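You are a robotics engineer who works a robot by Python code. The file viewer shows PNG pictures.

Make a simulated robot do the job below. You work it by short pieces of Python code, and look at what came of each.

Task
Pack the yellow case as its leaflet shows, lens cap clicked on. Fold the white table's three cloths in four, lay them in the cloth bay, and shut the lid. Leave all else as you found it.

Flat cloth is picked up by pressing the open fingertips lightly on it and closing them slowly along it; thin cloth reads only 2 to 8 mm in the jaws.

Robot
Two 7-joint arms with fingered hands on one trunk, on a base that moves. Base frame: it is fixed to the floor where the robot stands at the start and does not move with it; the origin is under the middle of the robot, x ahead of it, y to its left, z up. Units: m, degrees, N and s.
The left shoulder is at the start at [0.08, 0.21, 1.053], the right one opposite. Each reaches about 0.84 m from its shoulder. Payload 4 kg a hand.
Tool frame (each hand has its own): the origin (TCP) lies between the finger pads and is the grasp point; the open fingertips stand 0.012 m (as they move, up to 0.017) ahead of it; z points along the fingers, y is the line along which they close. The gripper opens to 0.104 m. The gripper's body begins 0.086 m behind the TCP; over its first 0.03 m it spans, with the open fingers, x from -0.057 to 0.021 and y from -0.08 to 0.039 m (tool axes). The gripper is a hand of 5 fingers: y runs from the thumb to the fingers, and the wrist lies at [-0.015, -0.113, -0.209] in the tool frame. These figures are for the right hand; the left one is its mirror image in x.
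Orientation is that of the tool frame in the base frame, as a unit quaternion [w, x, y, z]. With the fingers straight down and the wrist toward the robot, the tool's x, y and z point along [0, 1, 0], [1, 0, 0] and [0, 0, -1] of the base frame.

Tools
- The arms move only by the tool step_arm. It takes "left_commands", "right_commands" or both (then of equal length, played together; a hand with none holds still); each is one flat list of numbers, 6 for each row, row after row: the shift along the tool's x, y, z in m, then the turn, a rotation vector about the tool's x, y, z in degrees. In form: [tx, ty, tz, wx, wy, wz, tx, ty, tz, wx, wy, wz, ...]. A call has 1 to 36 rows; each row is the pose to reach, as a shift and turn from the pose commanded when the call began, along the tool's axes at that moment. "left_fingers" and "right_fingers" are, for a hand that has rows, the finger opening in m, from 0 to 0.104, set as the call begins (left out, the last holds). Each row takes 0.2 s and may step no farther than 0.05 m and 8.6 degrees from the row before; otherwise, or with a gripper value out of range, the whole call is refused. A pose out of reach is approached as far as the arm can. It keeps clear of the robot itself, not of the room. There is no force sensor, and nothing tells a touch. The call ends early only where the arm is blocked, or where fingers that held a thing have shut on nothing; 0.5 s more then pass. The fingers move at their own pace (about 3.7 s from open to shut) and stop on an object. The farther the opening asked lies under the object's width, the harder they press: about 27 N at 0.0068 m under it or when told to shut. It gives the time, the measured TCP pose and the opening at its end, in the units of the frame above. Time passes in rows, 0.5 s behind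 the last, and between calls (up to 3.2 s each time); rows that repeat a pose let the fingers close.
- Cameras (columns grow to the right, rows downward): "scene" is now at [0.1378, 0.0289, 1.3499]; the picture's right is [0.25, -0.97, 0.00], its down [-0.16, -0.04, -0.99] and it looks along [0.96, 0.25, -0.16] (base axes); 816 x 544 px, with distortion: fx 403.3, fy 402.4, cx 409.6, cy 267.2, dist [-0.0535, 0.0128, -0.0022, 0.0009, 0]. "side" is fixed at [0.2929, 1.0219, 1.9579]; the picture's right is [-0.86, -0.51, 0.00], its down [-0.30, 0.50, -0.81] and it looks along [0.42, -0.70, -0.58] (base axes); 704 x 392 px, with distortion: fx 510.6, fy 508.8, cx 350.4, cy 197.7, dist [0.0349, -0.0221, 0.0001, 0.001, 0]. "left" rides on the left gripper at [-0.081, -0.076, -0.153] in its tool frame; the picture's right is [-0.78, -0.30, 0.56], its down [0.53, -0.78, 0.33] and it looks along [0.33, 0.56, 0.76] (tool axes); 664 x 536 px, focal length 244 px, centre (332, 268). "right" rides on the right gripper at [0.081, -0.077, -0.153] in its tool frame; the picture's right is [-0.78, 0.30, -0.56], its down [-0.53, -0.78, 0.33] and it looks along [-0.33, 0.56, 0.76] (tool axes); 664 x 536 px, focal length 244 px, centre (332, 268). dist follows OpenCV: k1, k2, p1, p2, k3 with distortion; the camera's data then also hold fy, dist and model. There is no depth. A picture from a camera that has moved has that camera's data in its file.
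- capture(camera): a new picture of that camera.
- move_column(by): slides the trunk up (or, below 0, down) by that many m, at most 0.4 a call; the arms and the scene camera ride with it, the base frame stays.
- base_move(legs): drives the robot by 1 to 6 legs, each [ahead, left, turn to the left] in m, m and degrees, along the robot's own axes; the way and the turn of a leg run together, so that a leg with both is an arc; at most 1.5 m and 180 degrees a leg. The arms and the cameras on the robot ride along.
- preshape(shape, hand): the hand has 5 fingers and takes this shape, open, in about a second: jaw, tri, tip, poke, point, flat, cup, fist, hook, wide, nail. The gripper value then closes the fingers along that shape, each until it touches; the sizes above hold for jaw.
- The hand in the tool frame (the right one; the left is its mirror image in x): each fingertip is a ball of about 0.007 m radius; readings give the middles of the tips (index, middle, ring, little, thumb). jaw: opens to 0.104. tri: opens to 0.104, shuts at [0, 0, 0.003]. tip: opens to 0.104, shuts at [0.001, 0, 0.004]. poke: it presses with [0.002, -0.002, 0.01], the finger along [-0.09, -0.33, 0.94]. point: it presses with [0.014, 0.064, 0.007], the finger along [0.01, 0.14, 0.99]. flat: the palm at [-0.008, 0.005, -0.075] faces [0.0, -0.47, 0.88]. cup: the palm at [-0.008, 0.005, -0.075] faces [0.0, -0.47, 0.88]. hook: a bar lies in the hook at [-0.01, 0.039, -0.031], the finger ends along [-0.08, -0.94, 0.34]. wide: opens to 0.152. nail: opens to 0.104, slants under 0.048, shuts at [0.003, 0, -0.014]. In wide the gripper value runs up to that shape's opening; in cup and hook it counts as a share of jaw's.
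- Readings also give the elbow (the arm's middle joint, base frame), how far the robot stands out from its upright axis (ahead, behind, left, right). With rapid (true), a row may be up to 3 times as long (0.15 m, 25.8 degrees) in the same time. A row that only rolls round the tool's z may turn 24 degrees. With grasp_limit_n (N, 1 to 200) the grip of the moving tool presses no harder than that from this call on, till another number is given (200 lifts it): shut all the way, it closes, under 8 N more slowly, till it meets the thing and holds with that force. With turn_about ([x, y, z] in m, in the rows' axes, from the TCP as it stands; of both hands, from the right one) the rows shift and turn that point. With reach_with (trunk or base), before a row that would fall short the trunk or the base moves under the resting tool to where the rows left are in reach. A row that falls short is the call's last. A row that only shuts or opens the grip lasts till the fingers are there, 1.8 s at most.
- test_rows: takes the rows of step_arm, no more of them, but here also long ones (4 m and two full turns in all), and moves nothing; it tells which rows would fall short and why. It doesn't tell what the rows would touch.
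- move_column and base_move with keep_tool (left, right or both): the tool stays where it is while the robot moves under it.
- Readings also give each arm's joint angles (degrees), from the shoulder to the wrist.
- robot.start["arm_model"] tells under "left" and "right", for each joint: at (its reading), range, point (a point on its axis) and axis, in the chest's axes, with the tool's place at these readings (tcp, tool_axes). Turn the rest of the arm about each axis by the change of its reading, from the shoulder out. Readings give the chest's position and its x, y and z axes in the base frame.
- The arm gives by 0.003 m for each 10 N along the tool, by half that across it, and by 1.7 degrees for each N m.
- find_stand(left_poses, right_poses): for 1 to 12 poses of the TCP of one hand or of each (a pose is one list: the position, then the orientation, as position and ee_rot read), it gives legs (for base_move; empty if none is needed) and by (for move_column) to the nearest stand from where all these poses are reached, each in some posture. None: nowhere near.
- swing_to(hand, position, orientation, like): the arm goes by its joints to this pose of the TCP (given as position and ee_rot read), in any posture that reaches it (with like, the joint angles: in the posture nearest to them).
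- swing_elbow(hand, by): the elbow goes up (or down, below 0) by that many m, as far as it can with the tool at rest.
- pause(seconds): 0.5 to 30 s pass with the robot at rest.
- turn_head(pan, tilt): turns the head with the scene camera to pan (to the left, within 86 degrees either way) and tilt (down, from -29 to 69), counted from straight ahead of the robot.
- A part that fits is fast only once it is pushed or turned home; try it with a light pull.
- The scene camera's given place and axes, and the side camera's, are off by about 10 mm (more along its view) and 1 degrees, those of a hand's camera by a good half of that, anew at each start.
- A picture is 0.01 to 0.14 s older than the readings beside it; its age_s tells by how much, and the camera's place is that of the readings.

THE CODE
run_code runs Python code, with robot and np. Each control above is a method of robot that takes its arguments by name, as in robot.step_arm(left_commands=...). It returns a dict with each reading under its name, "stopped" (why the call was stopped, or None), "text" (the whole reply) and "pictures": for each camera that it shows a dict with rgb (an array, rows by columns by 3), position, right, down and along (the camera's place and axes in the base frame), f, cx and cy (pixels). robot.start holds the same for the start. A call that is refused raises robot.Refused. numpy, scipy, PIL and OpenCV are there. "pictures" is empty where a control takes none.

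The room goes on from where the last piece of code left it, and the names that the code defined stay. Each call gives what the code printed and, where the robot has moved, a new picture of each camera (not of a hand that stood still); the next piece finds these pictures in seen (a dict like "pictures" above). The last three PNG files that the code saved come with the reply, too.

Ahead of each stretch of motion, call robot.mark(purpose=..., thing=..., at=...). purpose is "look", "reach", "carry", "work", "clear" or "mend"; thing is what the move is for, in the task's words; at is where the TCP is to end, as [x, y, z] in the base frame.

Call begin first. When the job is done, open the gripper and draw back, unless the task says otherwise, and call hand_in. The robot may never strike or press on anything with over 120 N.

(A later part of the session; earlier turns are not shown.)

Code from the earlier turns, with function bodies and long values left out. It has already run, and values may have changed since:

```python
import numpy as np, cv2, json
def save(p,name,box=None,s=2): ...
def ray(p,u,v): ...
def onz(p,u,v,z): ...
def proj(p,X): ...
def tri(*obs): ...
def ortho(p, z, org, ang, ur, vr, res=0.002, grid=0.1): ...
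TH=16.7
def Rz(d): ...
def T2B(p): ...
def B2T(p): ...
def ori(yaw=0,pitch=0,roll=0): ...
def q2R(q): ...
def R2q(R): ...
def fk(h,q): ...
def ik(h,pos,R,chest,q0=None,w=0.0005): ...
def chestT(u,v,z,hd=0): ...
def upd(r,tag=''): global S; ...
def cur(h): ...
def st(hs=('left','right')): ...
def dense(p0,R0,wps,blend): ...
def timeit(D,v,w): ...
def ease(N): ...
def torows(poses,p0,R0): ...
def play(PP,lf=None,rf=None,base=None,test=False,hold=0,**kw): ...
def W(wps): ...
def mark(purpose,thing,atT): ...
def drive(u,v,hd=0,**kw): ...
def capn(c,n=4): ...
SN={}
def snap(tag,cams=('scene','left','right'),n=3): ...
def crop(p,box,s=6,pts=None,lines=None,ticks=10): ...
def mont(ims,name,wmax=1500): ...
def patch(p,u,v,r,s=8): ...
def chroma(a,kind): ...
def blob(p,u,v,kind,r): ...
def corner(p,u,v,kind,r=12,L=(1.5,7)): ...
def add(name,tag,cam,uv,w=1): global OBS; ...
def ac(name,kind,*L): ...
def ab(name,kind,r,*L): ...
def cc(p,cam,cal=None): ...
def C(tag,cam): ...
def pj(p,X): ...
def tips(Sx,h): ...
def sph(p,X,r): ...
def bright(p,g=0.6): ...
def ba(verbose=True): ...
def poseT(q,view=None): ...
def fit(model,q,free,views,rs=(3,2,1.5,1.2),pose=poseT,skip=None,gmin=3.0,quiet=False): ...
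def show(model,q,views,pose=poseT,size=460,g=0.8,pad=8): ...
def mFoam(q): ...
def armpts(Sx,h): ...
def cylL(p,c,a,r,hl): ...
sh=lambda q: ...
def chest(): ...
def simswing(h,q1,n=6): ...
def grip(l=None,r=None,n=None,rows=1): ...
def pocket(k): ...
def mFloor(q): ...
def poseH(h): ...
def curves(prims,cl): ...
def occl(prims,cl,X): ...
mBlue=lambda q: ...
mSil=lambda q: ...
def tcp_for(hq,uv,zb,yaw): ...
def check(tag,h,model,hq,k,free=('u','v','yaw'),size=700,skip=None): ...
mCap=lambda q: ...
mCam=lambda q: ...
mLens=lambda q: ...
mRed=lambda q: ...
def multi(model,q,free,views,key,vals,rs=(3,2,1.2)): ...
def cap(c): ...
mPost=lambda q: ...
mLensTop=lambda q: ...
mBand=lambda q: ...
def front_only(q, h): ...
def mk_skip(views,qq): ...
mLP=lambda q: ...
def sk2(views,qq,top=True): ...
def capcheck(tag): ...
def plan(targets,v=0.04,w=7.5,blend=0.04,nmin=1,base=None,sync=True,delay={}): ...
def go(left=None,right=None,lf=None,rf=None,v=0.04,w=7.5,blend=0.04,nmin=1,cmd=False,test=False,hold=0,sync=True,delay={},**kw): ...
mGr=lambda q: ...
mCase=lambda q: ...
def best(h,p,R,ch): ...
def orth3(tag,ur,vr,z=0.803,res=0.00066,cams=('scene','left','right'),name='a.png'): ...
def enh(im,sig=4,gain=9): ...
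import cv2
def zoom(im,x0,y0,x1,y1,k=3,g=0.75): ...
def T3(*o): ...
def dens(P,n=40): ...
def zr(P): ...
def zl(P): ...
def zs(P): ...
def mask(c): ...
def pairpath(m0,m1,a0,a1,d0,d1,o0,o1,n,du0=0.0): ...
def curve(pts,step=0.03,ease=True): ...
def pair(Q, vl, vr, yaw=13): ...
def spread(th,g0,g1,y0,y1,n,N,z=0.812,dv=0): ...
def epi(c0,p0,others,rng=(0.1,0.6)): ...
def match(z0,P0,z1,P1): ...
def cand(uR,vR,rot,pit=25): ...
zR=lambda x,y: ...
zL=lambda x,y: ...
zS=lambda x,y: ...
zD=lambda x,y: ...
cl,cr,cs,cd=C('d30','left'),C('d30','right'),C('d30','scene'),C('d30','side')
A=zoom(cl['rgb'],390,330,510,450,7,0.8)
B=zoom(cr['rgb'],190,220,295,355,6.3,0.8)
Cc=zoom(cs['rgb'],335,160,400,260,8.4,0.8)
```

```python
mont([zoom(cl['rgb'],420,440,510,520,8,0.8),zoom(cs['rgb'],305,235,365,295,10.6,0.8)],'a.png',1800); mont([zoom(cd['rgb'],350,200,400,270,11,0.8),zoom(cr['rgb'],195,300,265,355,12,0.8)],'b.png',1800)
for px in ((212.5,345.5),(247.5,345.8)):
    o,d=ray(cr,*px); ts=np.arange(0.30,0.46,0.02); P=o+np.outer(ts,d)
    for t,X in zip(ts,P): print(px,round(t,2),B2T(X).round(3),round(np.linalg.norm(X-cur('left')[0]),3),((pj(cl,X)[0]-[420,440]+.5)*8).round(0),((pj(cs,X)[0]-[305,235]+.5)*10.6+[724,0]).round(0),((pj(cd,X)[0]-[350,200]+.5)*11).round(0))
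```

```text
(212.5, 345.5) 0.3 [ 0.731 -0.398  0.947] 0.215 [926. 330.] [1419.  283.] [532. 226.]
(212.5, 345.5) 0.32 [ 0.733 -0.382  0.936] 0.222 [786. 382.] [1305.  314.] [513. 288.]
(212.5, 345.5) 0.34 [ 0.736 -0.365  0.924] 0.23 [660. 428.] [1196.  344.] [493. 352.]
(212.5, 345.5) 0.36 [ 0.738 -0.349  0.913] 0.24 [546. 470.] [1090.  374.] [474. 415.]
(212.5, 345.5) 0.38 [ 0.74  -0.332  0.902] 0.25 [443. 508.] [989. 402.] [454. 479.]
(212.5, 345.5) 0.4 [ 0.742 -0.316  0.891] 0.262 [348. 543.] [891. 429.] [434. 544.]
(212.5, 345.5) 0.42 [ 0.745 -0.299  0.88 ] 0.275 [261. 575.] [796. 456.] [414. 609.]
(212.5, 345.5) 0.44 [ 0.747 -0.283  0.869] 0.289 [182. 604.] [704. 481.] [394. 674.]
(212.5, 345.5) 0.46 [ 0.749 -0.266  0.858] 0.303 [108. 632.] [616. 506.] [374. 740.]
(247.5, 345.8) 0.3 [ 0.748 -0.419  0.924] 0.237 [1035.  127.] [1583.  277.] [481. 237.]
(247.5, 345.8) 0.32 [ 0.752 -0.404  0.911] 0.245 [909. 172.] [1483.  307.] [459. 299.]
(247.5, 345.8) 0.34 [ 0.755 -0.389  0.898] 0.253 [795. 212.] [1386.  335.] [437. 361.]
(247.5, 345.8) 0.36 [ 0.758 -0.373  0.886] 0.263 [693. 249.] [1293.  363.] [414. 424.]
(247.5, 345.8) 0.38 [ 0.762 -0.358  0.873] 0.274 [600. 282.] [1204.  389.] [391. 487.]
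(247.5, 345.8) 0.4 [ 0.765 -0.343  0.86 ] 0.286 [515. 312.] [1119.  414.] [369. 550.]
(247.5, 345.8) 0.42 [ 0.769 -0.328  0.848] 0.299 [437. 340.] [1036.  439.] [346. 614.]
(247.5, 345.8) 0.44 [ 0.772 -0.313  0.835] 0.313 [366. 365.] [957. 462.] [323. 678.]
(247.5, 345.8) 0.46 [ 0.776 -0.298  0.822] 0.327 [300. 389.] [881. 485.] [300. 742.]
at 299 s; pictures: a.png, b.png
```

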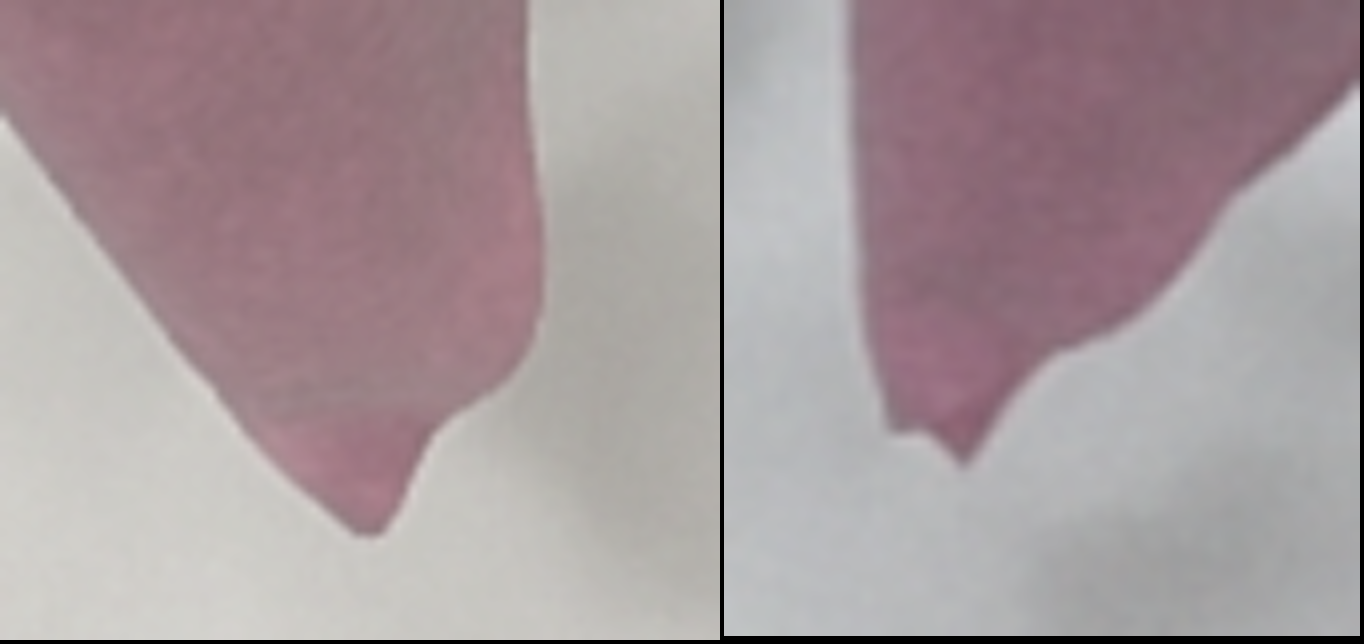

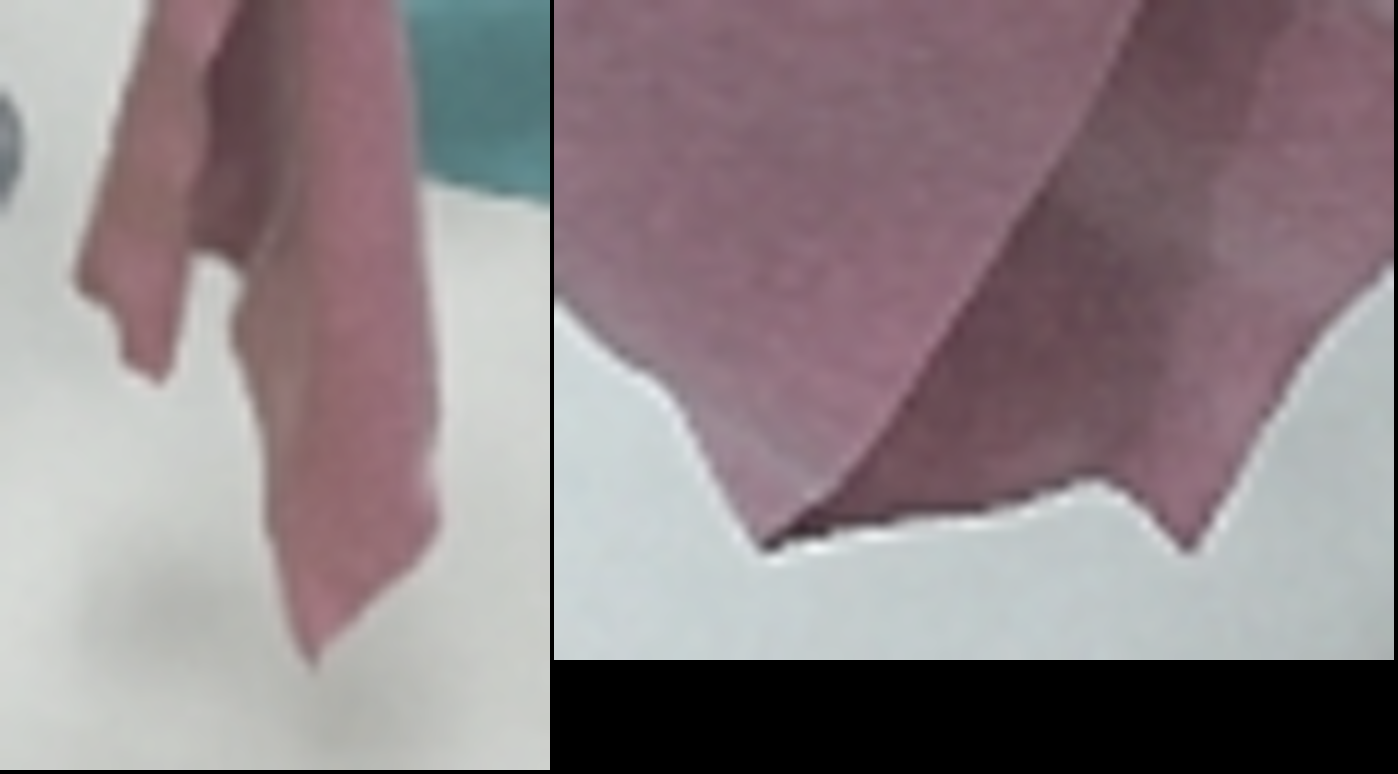

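```python
mark('mend','pink cloth',(0.80,-0.37,1.145))
go(left=[((0.80,-0.37,1.145),ori(-90,25))],right=[((0.765,-0.525,0.99),ori(0,0,82))],rf=0.03,w=6)
st()
```

```text
t 302.6 base T [ 0.2952 -0.4448] 0.3 chest z 1.2036 head [-0.1, 56.0]
left [ 0.7991 -0.3695  1.1448] y [-0.001 -0.906  0.424] z [-0.003 -0.424 -0.906] gap 0.0 tri q [19.9, 64.8, -20.2, 76.0, 91.2, -104.2, -45.0] elb [ 0.62  -0.139  1.059]
right [ 0.765  -0.5243  0.9901] y [1.    0.001 0.006] z [ 0.     0.991 -0.136] gap 0.0306 tri q [85.9, 38.8, -100.6, 102.3, 112.3, -33.6, 9.8] elb [ 0.373 -0.849  0.972]
at 303 s; pictures: scene, right, left, side
```

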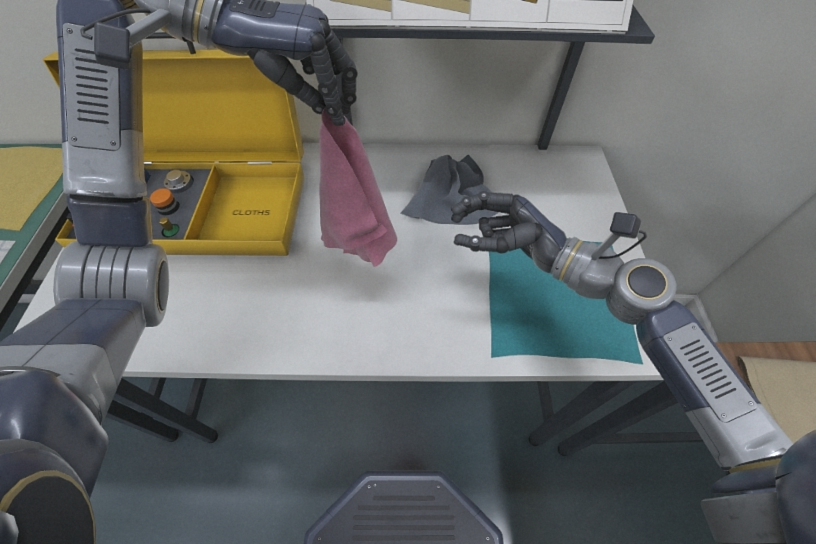

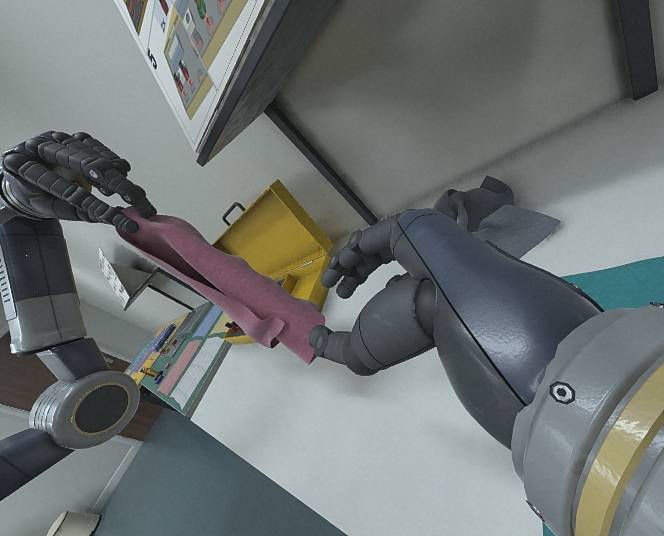

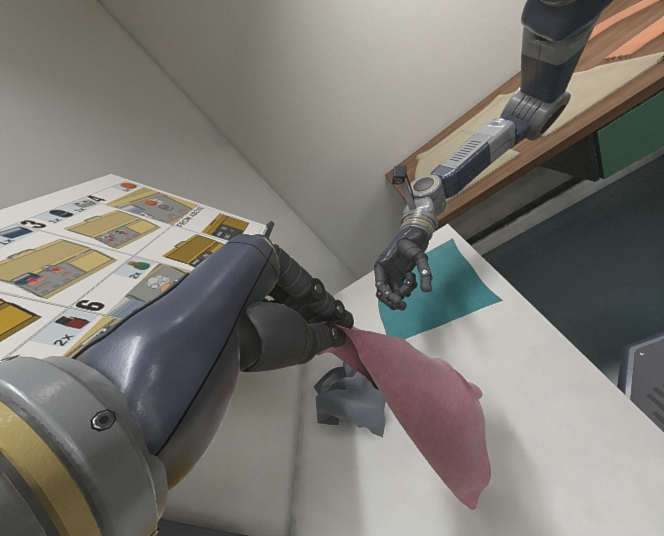

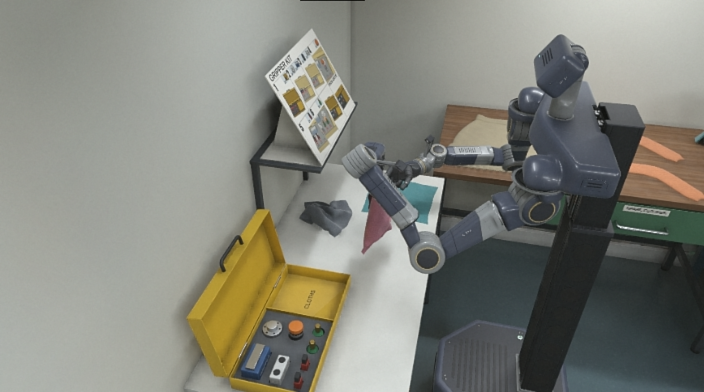

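```python
snap('d31',['scene','left','right','side'],n=1)
cl,cr,cs,cd=C('d31','left'),C('d31','right'),C('d31','scene'),C('d31','side')
mont([zoom(cl['rgb'],320,280,560,520,3.4,0.8),zoom(cr['rgb'],60,120,360,440,2.8,0.8)],'a.png',1800)
mont([zoom(cs['rgb'],280,110,440,300,4.6,0.8),zoom(cd['rgb'],335,155,425,275,7.2,0.8)],'b.png',1600)
```

```text
at 303 s; pictures: a.png, b.png
```

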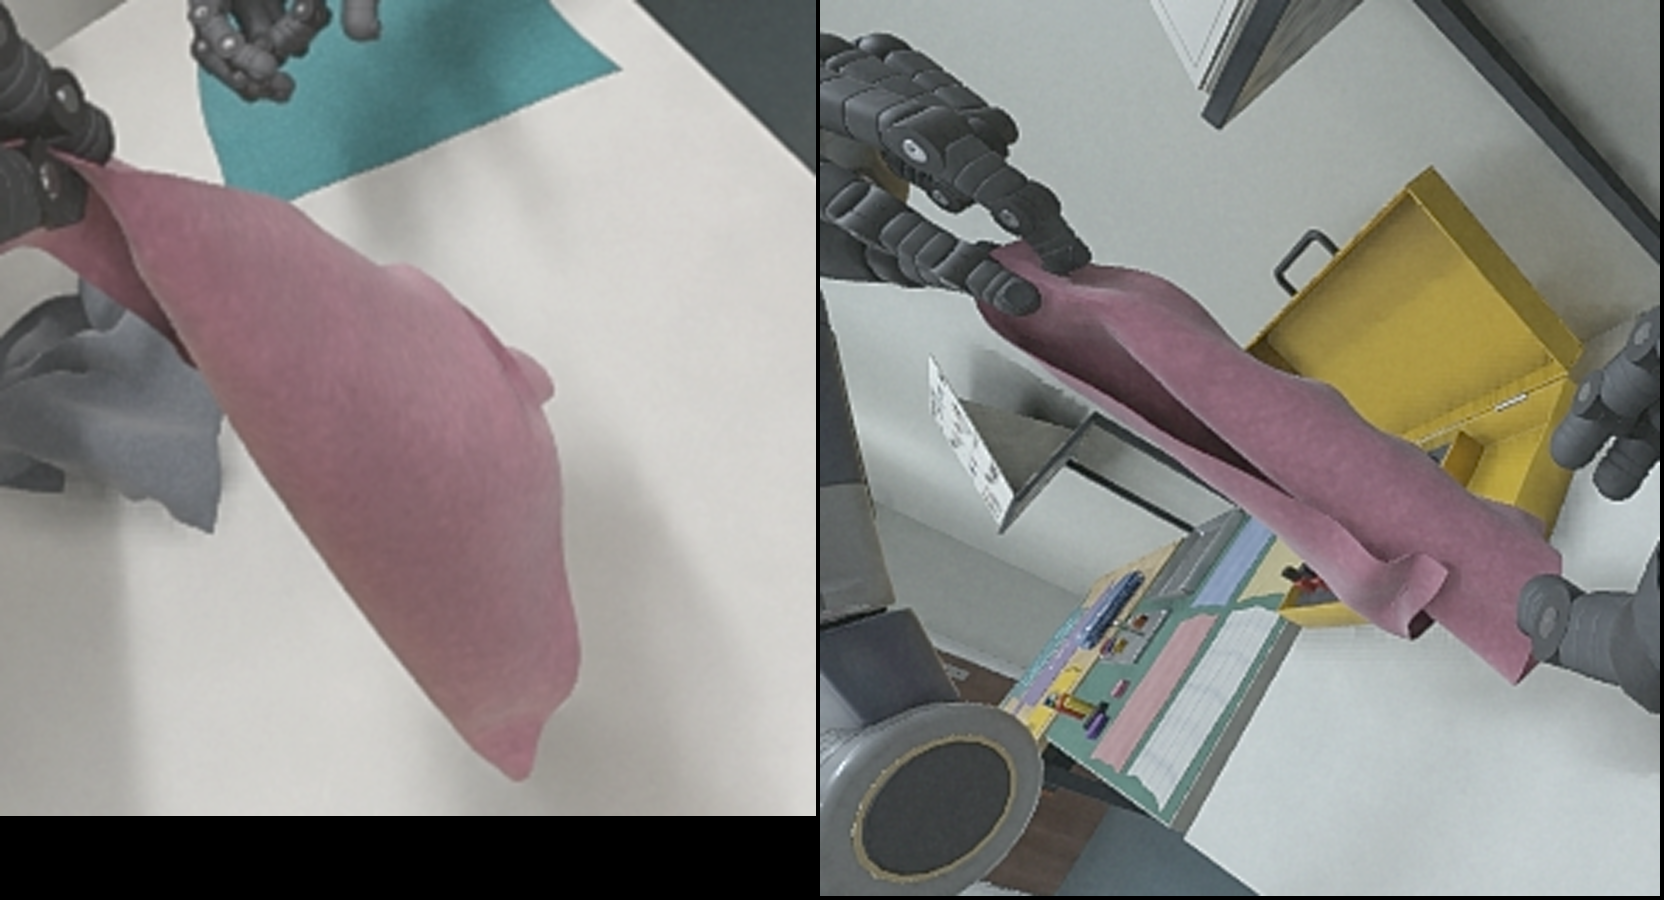

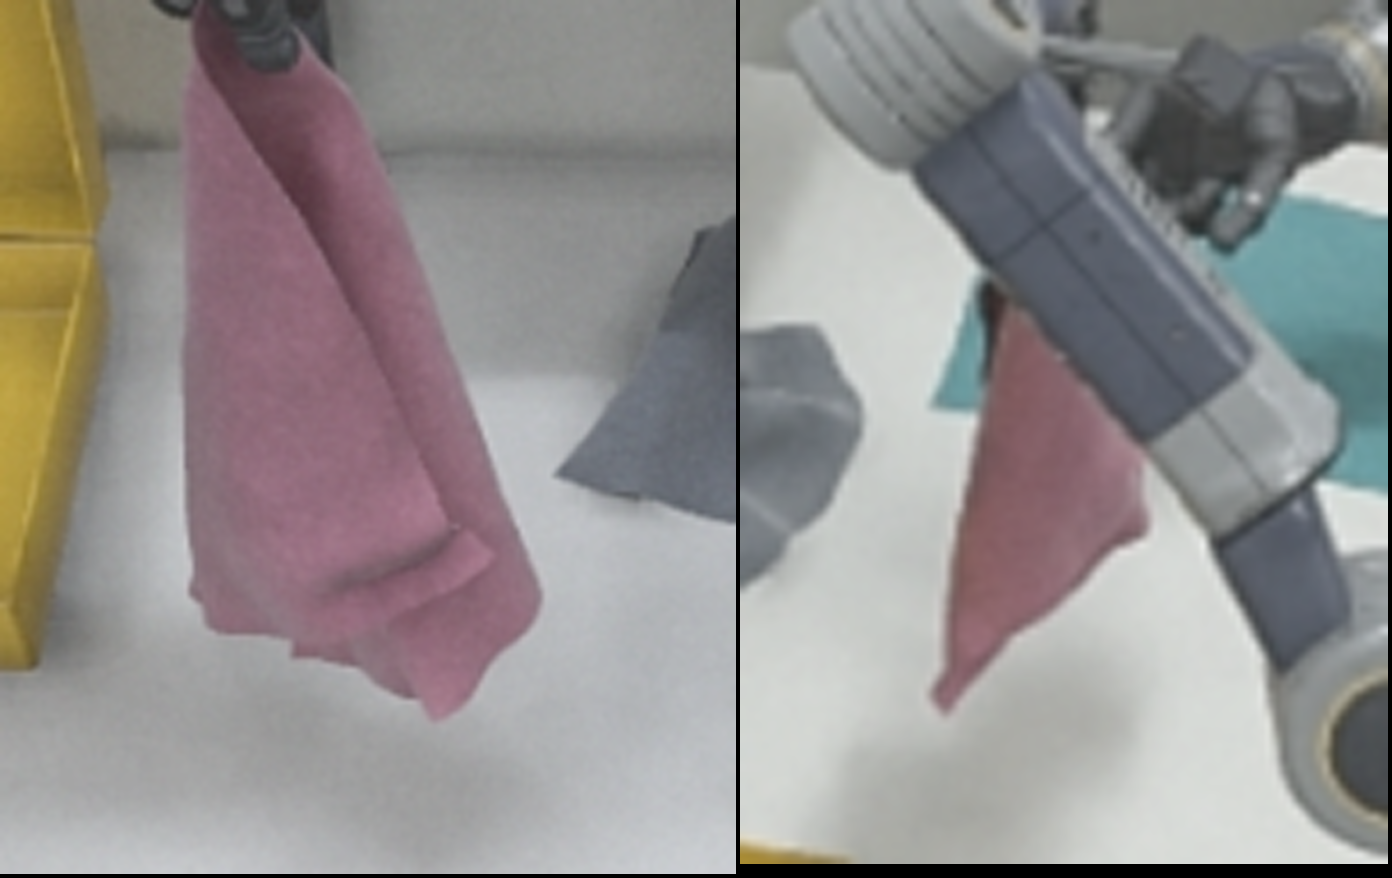

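```python
zR=lambda x,y:(cr,60+(x-820)/2.8-.32,120+y/2.8-.32); zS=lambda x,y:(cs,280+x/4.6-.39,110+y/4.6-.39)
print('corner',T3(zR(1447,572),zS(495,555)), T3(zR(1425,553),zS(470,533)))
match(zS,[(495,555),(470,533),(447,523),(435,490),(405,425),(370,350),(310,225)],zR,[(1447,572),(1425,553),(1385,562),(1365,552),(1338,520),(1290,492),(1200,450),(1100,395),(1020,350)])
print('pleat',T3(zR(1518,685),zS(440,720)),T3(zR(1560,555),zS(542,600)))
mont([zoom(cr['rgb'],200,270,340,380,6,0.8),zoom(cs['rgb'],330,190,410,275,8,0.8)],'a.png',1800)
```

```text
corner (array([ 0.7693, -0.4218,  0.9711]), [0.0005, 0.0005]) (array([ 0.773 , -0.4142,  0.979 ]), [0.0016, 0.0016])
(495, 555) [1447.  572.] [ 0.769 -0.422  0.971] 0.0005 dist 0.104 L [113. 900.]
(470, 533) [1433.  560.] [ 0.774 -0.414  0.976] 0.0 dist 0.112 L [105. 917.]
(447, 523) [1426.  554.] [ 0.777 -0.407  0.976] 0.0001 dist 0.119 L [103. 938.]
(435, 490) [1357.  543.] [ 0.767 -0.405  1.003] 0.0001 dist 0.12 L [ 98. 893.]
(405, 425) [1309.  503.] [ 0.773 -0.398  1.025] 0.0001 dist 0.132 L [ 60. 888.]
(370, 350) [1232.  465.] [ 0.772 -0.39   1.055] 0.0 dist 0.149 L [ 23. 859.]
(310, 225) [1116.  404.] [ 0.773 -0.379  1.098] 0.0001 dist 0.182 L [-47. 815.]
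pleat (array([ 0.7506, -0.4016,  0.9067]), [0.0004, 0.0004]) (array([ 0.7923, -0.4352,  0.9286]), [0.0064, 0.0064])
at 303 s; pictures: a.png
```

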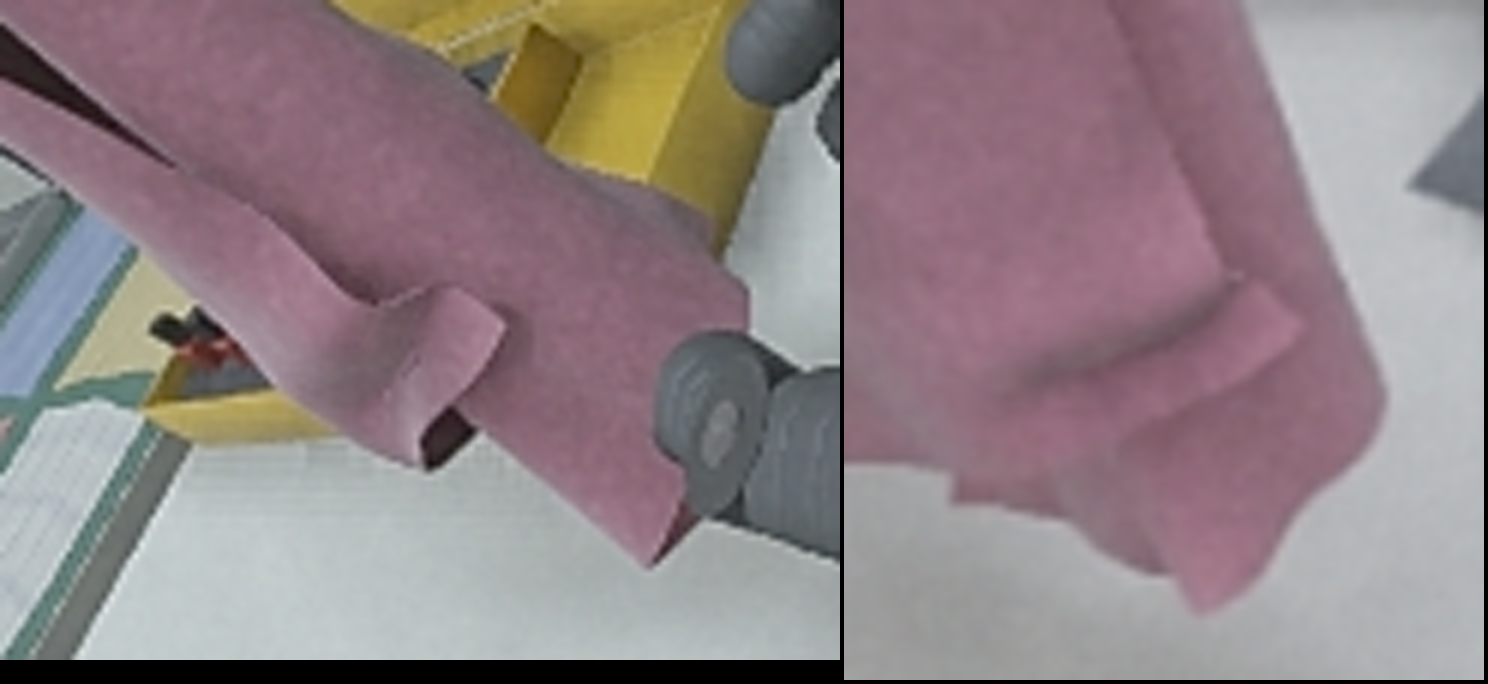

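```python
Rg=ori(15,0,84); z=(Rz(-TH)@Rg)[:,2]; pg=np.array([0.769,-0.402,0.984])
mark('reach','pink cloth',tuple(pg))
go(right=[(pg-0.05*z,Rg),(pg,Rg,0.014)],rf=0.026,v=0.03,blend=0.015)
st(('right',)); snap('d32',['scene','right'],n=1)
mont([zoom(SN['d32']['right']['rgb'],220,210,430,400,4.2,0.8),zoom(SN['d32']['scene']['rgb'],330,170,440,275,7,0.8)],'a.png',1800)
```

```text
t 305.0 base T [ 0.2952 -0.4448] 0.3 chest z 1.2026 head [-0.1, 56.0]
right [ 0.7691 -0.4013  0.984 ] y [ 0.967  0.254 -0.002] z [-0.253  0.961 -0.108] gap 0.0246 tri q [53.4, 39.0, -88.3, 90.7, 116.9, -32.2, 7.4] elb [ 0.476 -0.819  0.969]
at 305 s; pictures: scene, right, side, a.png
```

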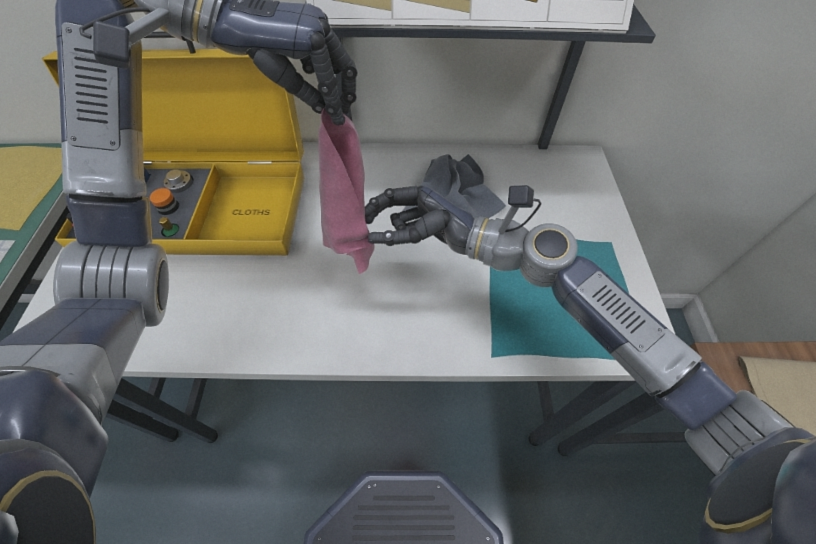

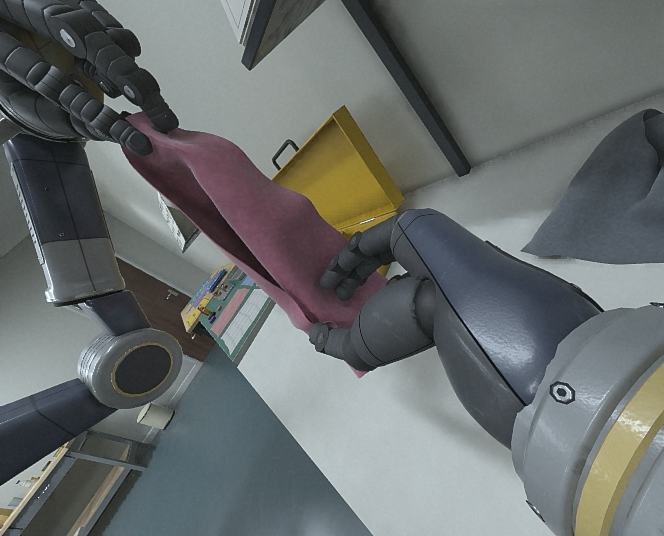

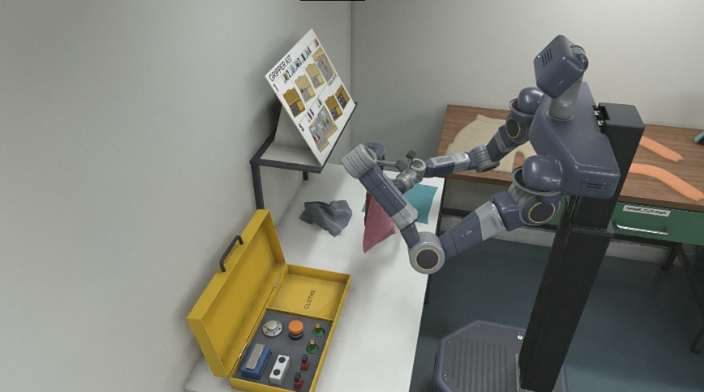

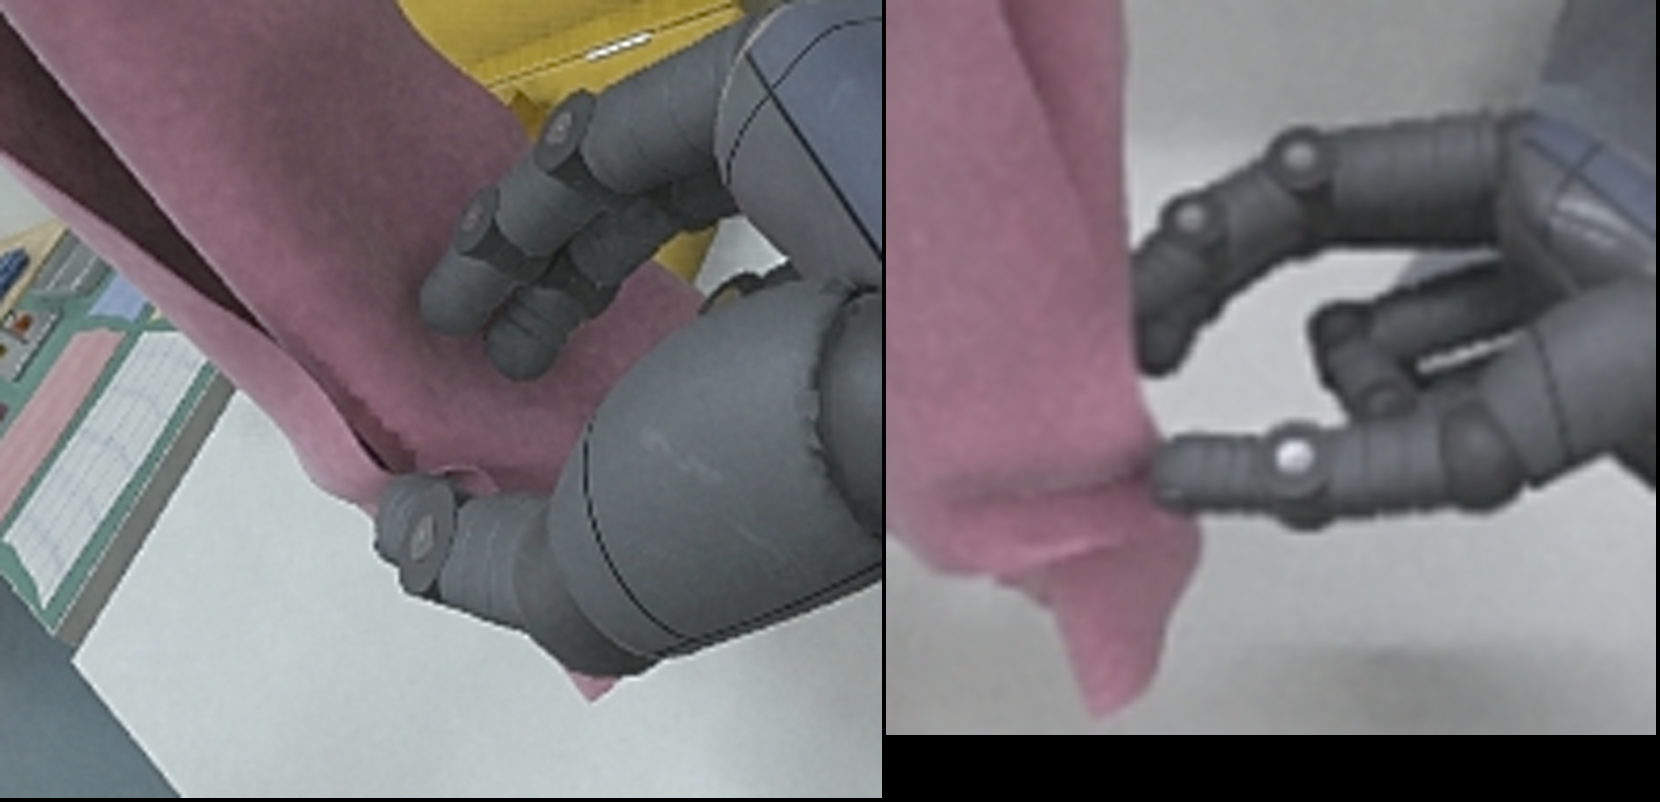

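```python
mark('reach','pink cloth',(0.735,-0.396,0.986))
go(right=[((0.766,-0.416,0.984),Rg),((0.738,-0.416,0.985),Rg),((0.735,-0.396,0.986),Rg)],v=0.009,blend=0.008)
st(('right',)); snap('d33',['scene','right'],n=1)
mont([zoom(SN['d33']['right']['rgb'],220,210,430,400,4.2,0.8),zoom(SN['d33']['scene']['rgb'],320,175,430,280,7,0.8)],'a.png',1800)
```

```text
t 307.7 base T [ 0.2952 -0.4448] 0.3 chest z 1.2031 head [-0.1, 56.0]
right [ 0.7355 -0.3968  0.9856] y [ 0.965  0.263 -0.001] z [-0.262  0.96  -0.099] gap 0.0246 tri q [60.4, 37.2, -95.6, 97.0, 114.0, -30.1, 8.9] elb [ 0.452 -0.825  0.965]
at 308 s; pictures: scene, right, side, a.png
```

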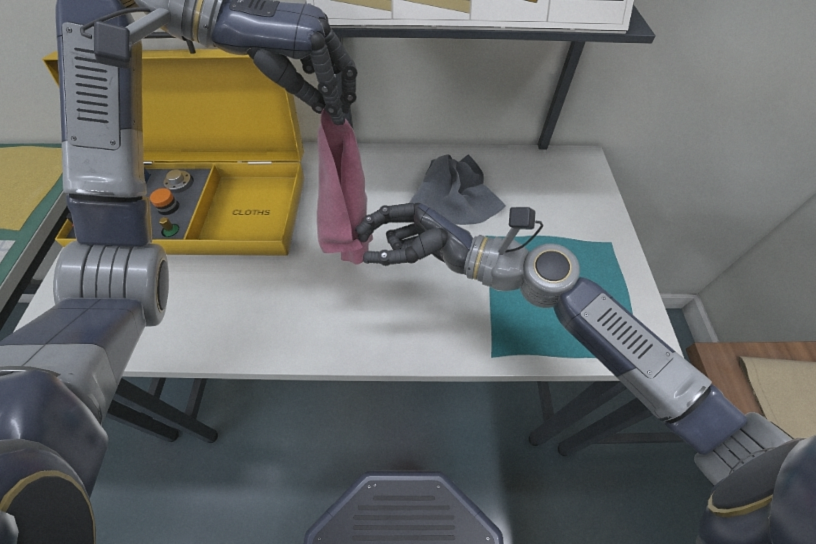

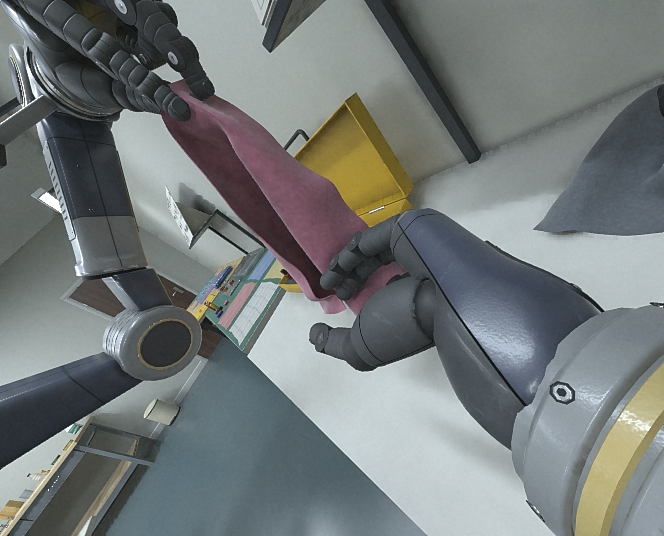

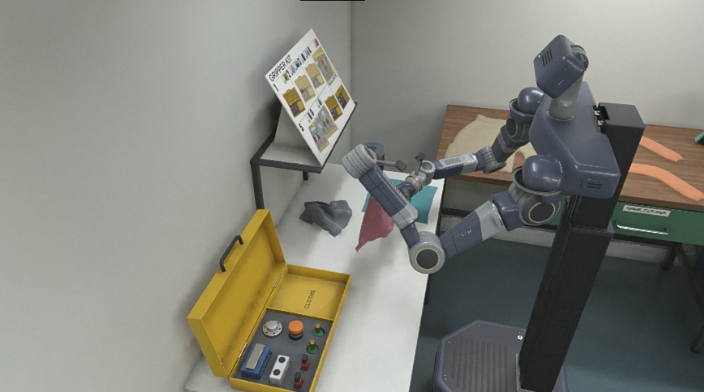

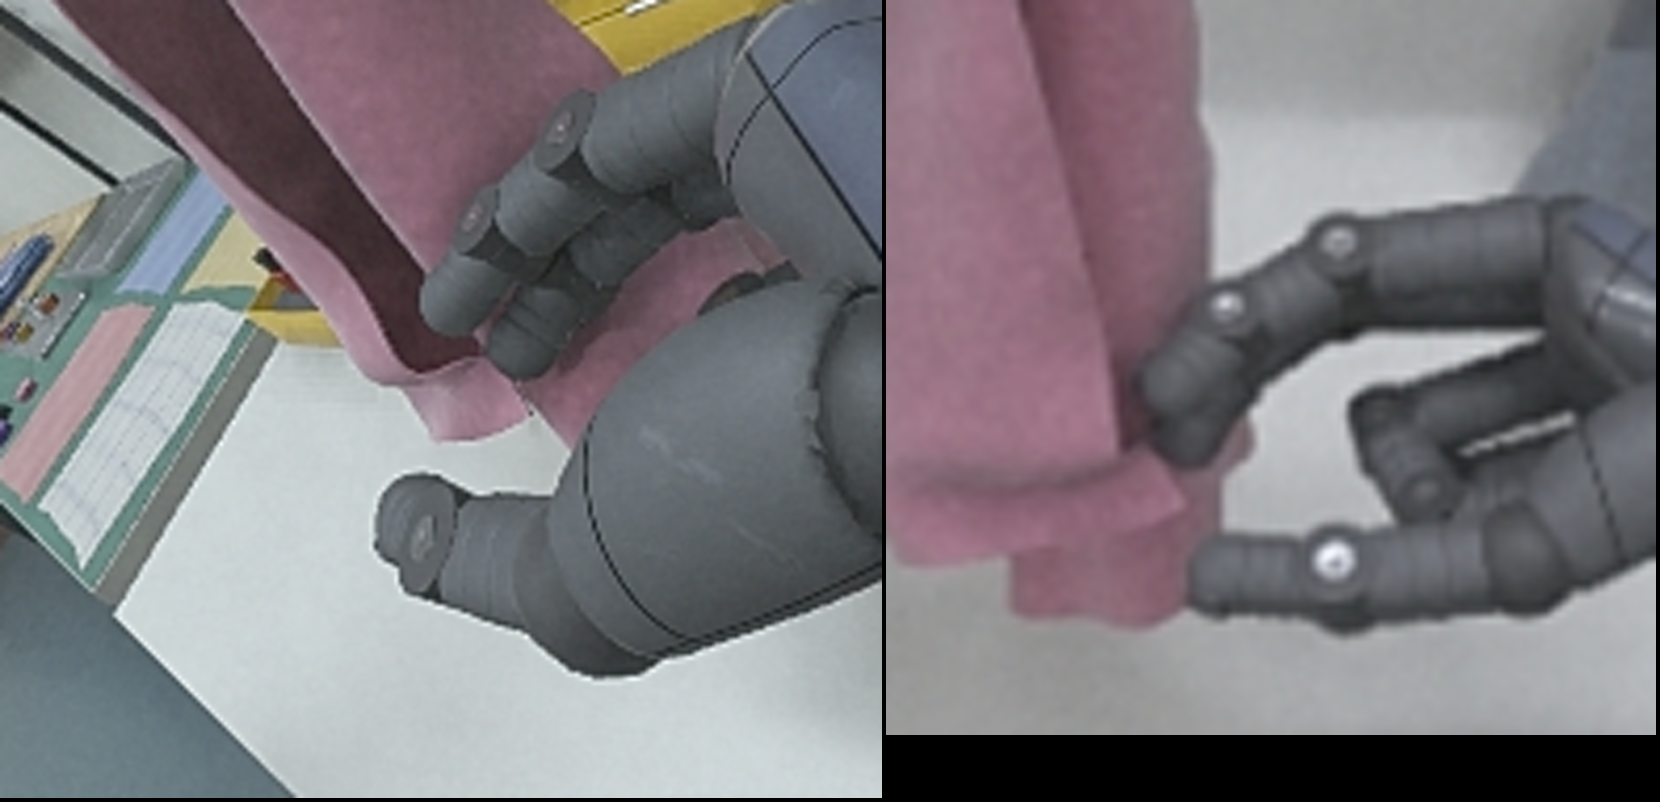

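```python
snap('d34',['scene','right'],n=1)
cr,cs=C('d34','right'),C('d34','scene')
p,R=cur('right')
for a,b in (((345.8,307.9),(362.3,246.5)),((333,295),(357.5,238.5)),((317.2,298.2),(352.8,239.2)),((300,271),(350.5,222))):
    X,e=tri((cr,*a),(cs,*b)); print(B2T(X).round(3),(R.T@(X-p)).round(3),e)
mont([zoom(SN['d34']['right']['rgb'],220,210,430,400,4.2,0.8),zoom(SN['d34']['scene']['rgb'],320,175,430,280,7,0.8)],'a.png',1800)
```

```text
[ 0.743 -0.387  0.967] [-0.017  0.009  0.009] [0.0006, 0.0006]
[ 0.747 -0.382  0.981] [-0.004  0.015  0.012] [0.0008, 0.0008]
[ 0.738 -0.377  0.99 ] [0.006 0.008 0.018] [0.0007, 0.0007]
[ 0.748 -0.376  1.014] [0.03  0.018 0.014] [0.0011, 0.0011]
at 308 s; pictures: a.png
```

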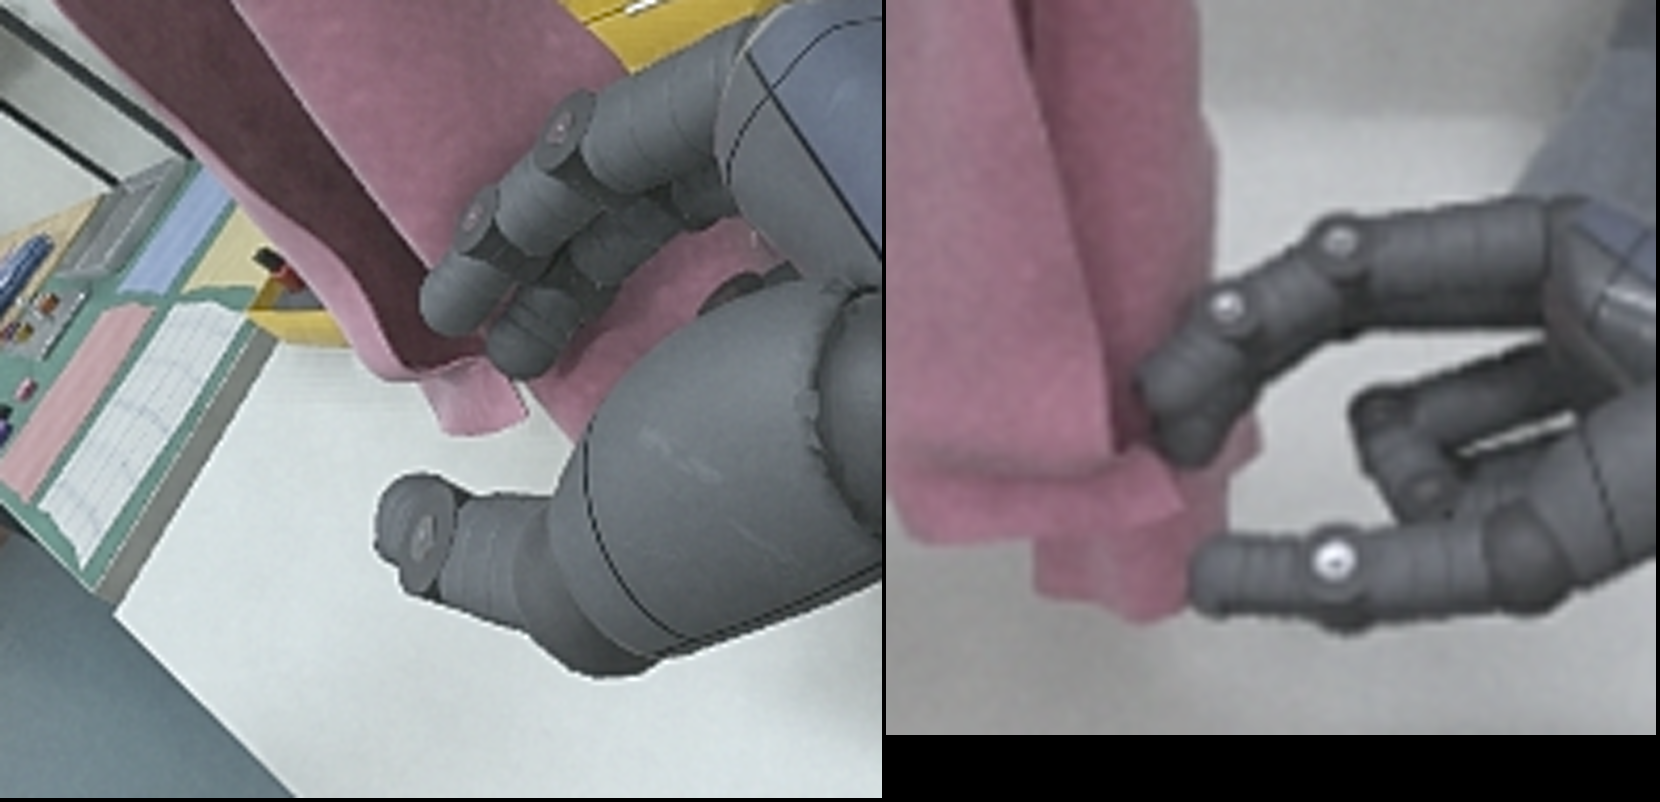

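```python
rows=[]
for s in (0.25,0.5,0.75,1.0): rows+=[0,0.010*min(1,2*s),0.030*s,0,0,0]
r=upd(robot.step_arm(right_commands=rows))
st(('right',)); snap('d35',['scene','right'],n=1)
mont([zoom(SN['d35']['right']['rgb'],220,210,430,400,4.2,0.8),zoom(SN['d35']['scene']['rgb'],300,175,410,280,7,0.8)],'a.png',1800)
```

```text
t 309.5 base T [ 0.2952 -0.4448] 0.3 chest z 1.203 head [-0.1, 56.0]
right [ 0.7366 -0.365   0.9824] y [ 0.965  0.262 -0.003] z [-0.261  0.96  -0.1  ] gap 0.0246 tri q [53.2, 36.6, -94.0, 95.5, 111.4, -25.3, 11.1] elb [ 0.471 -0.813  0.963]
at 310 s; pictures: scene, right, side, a.png
```

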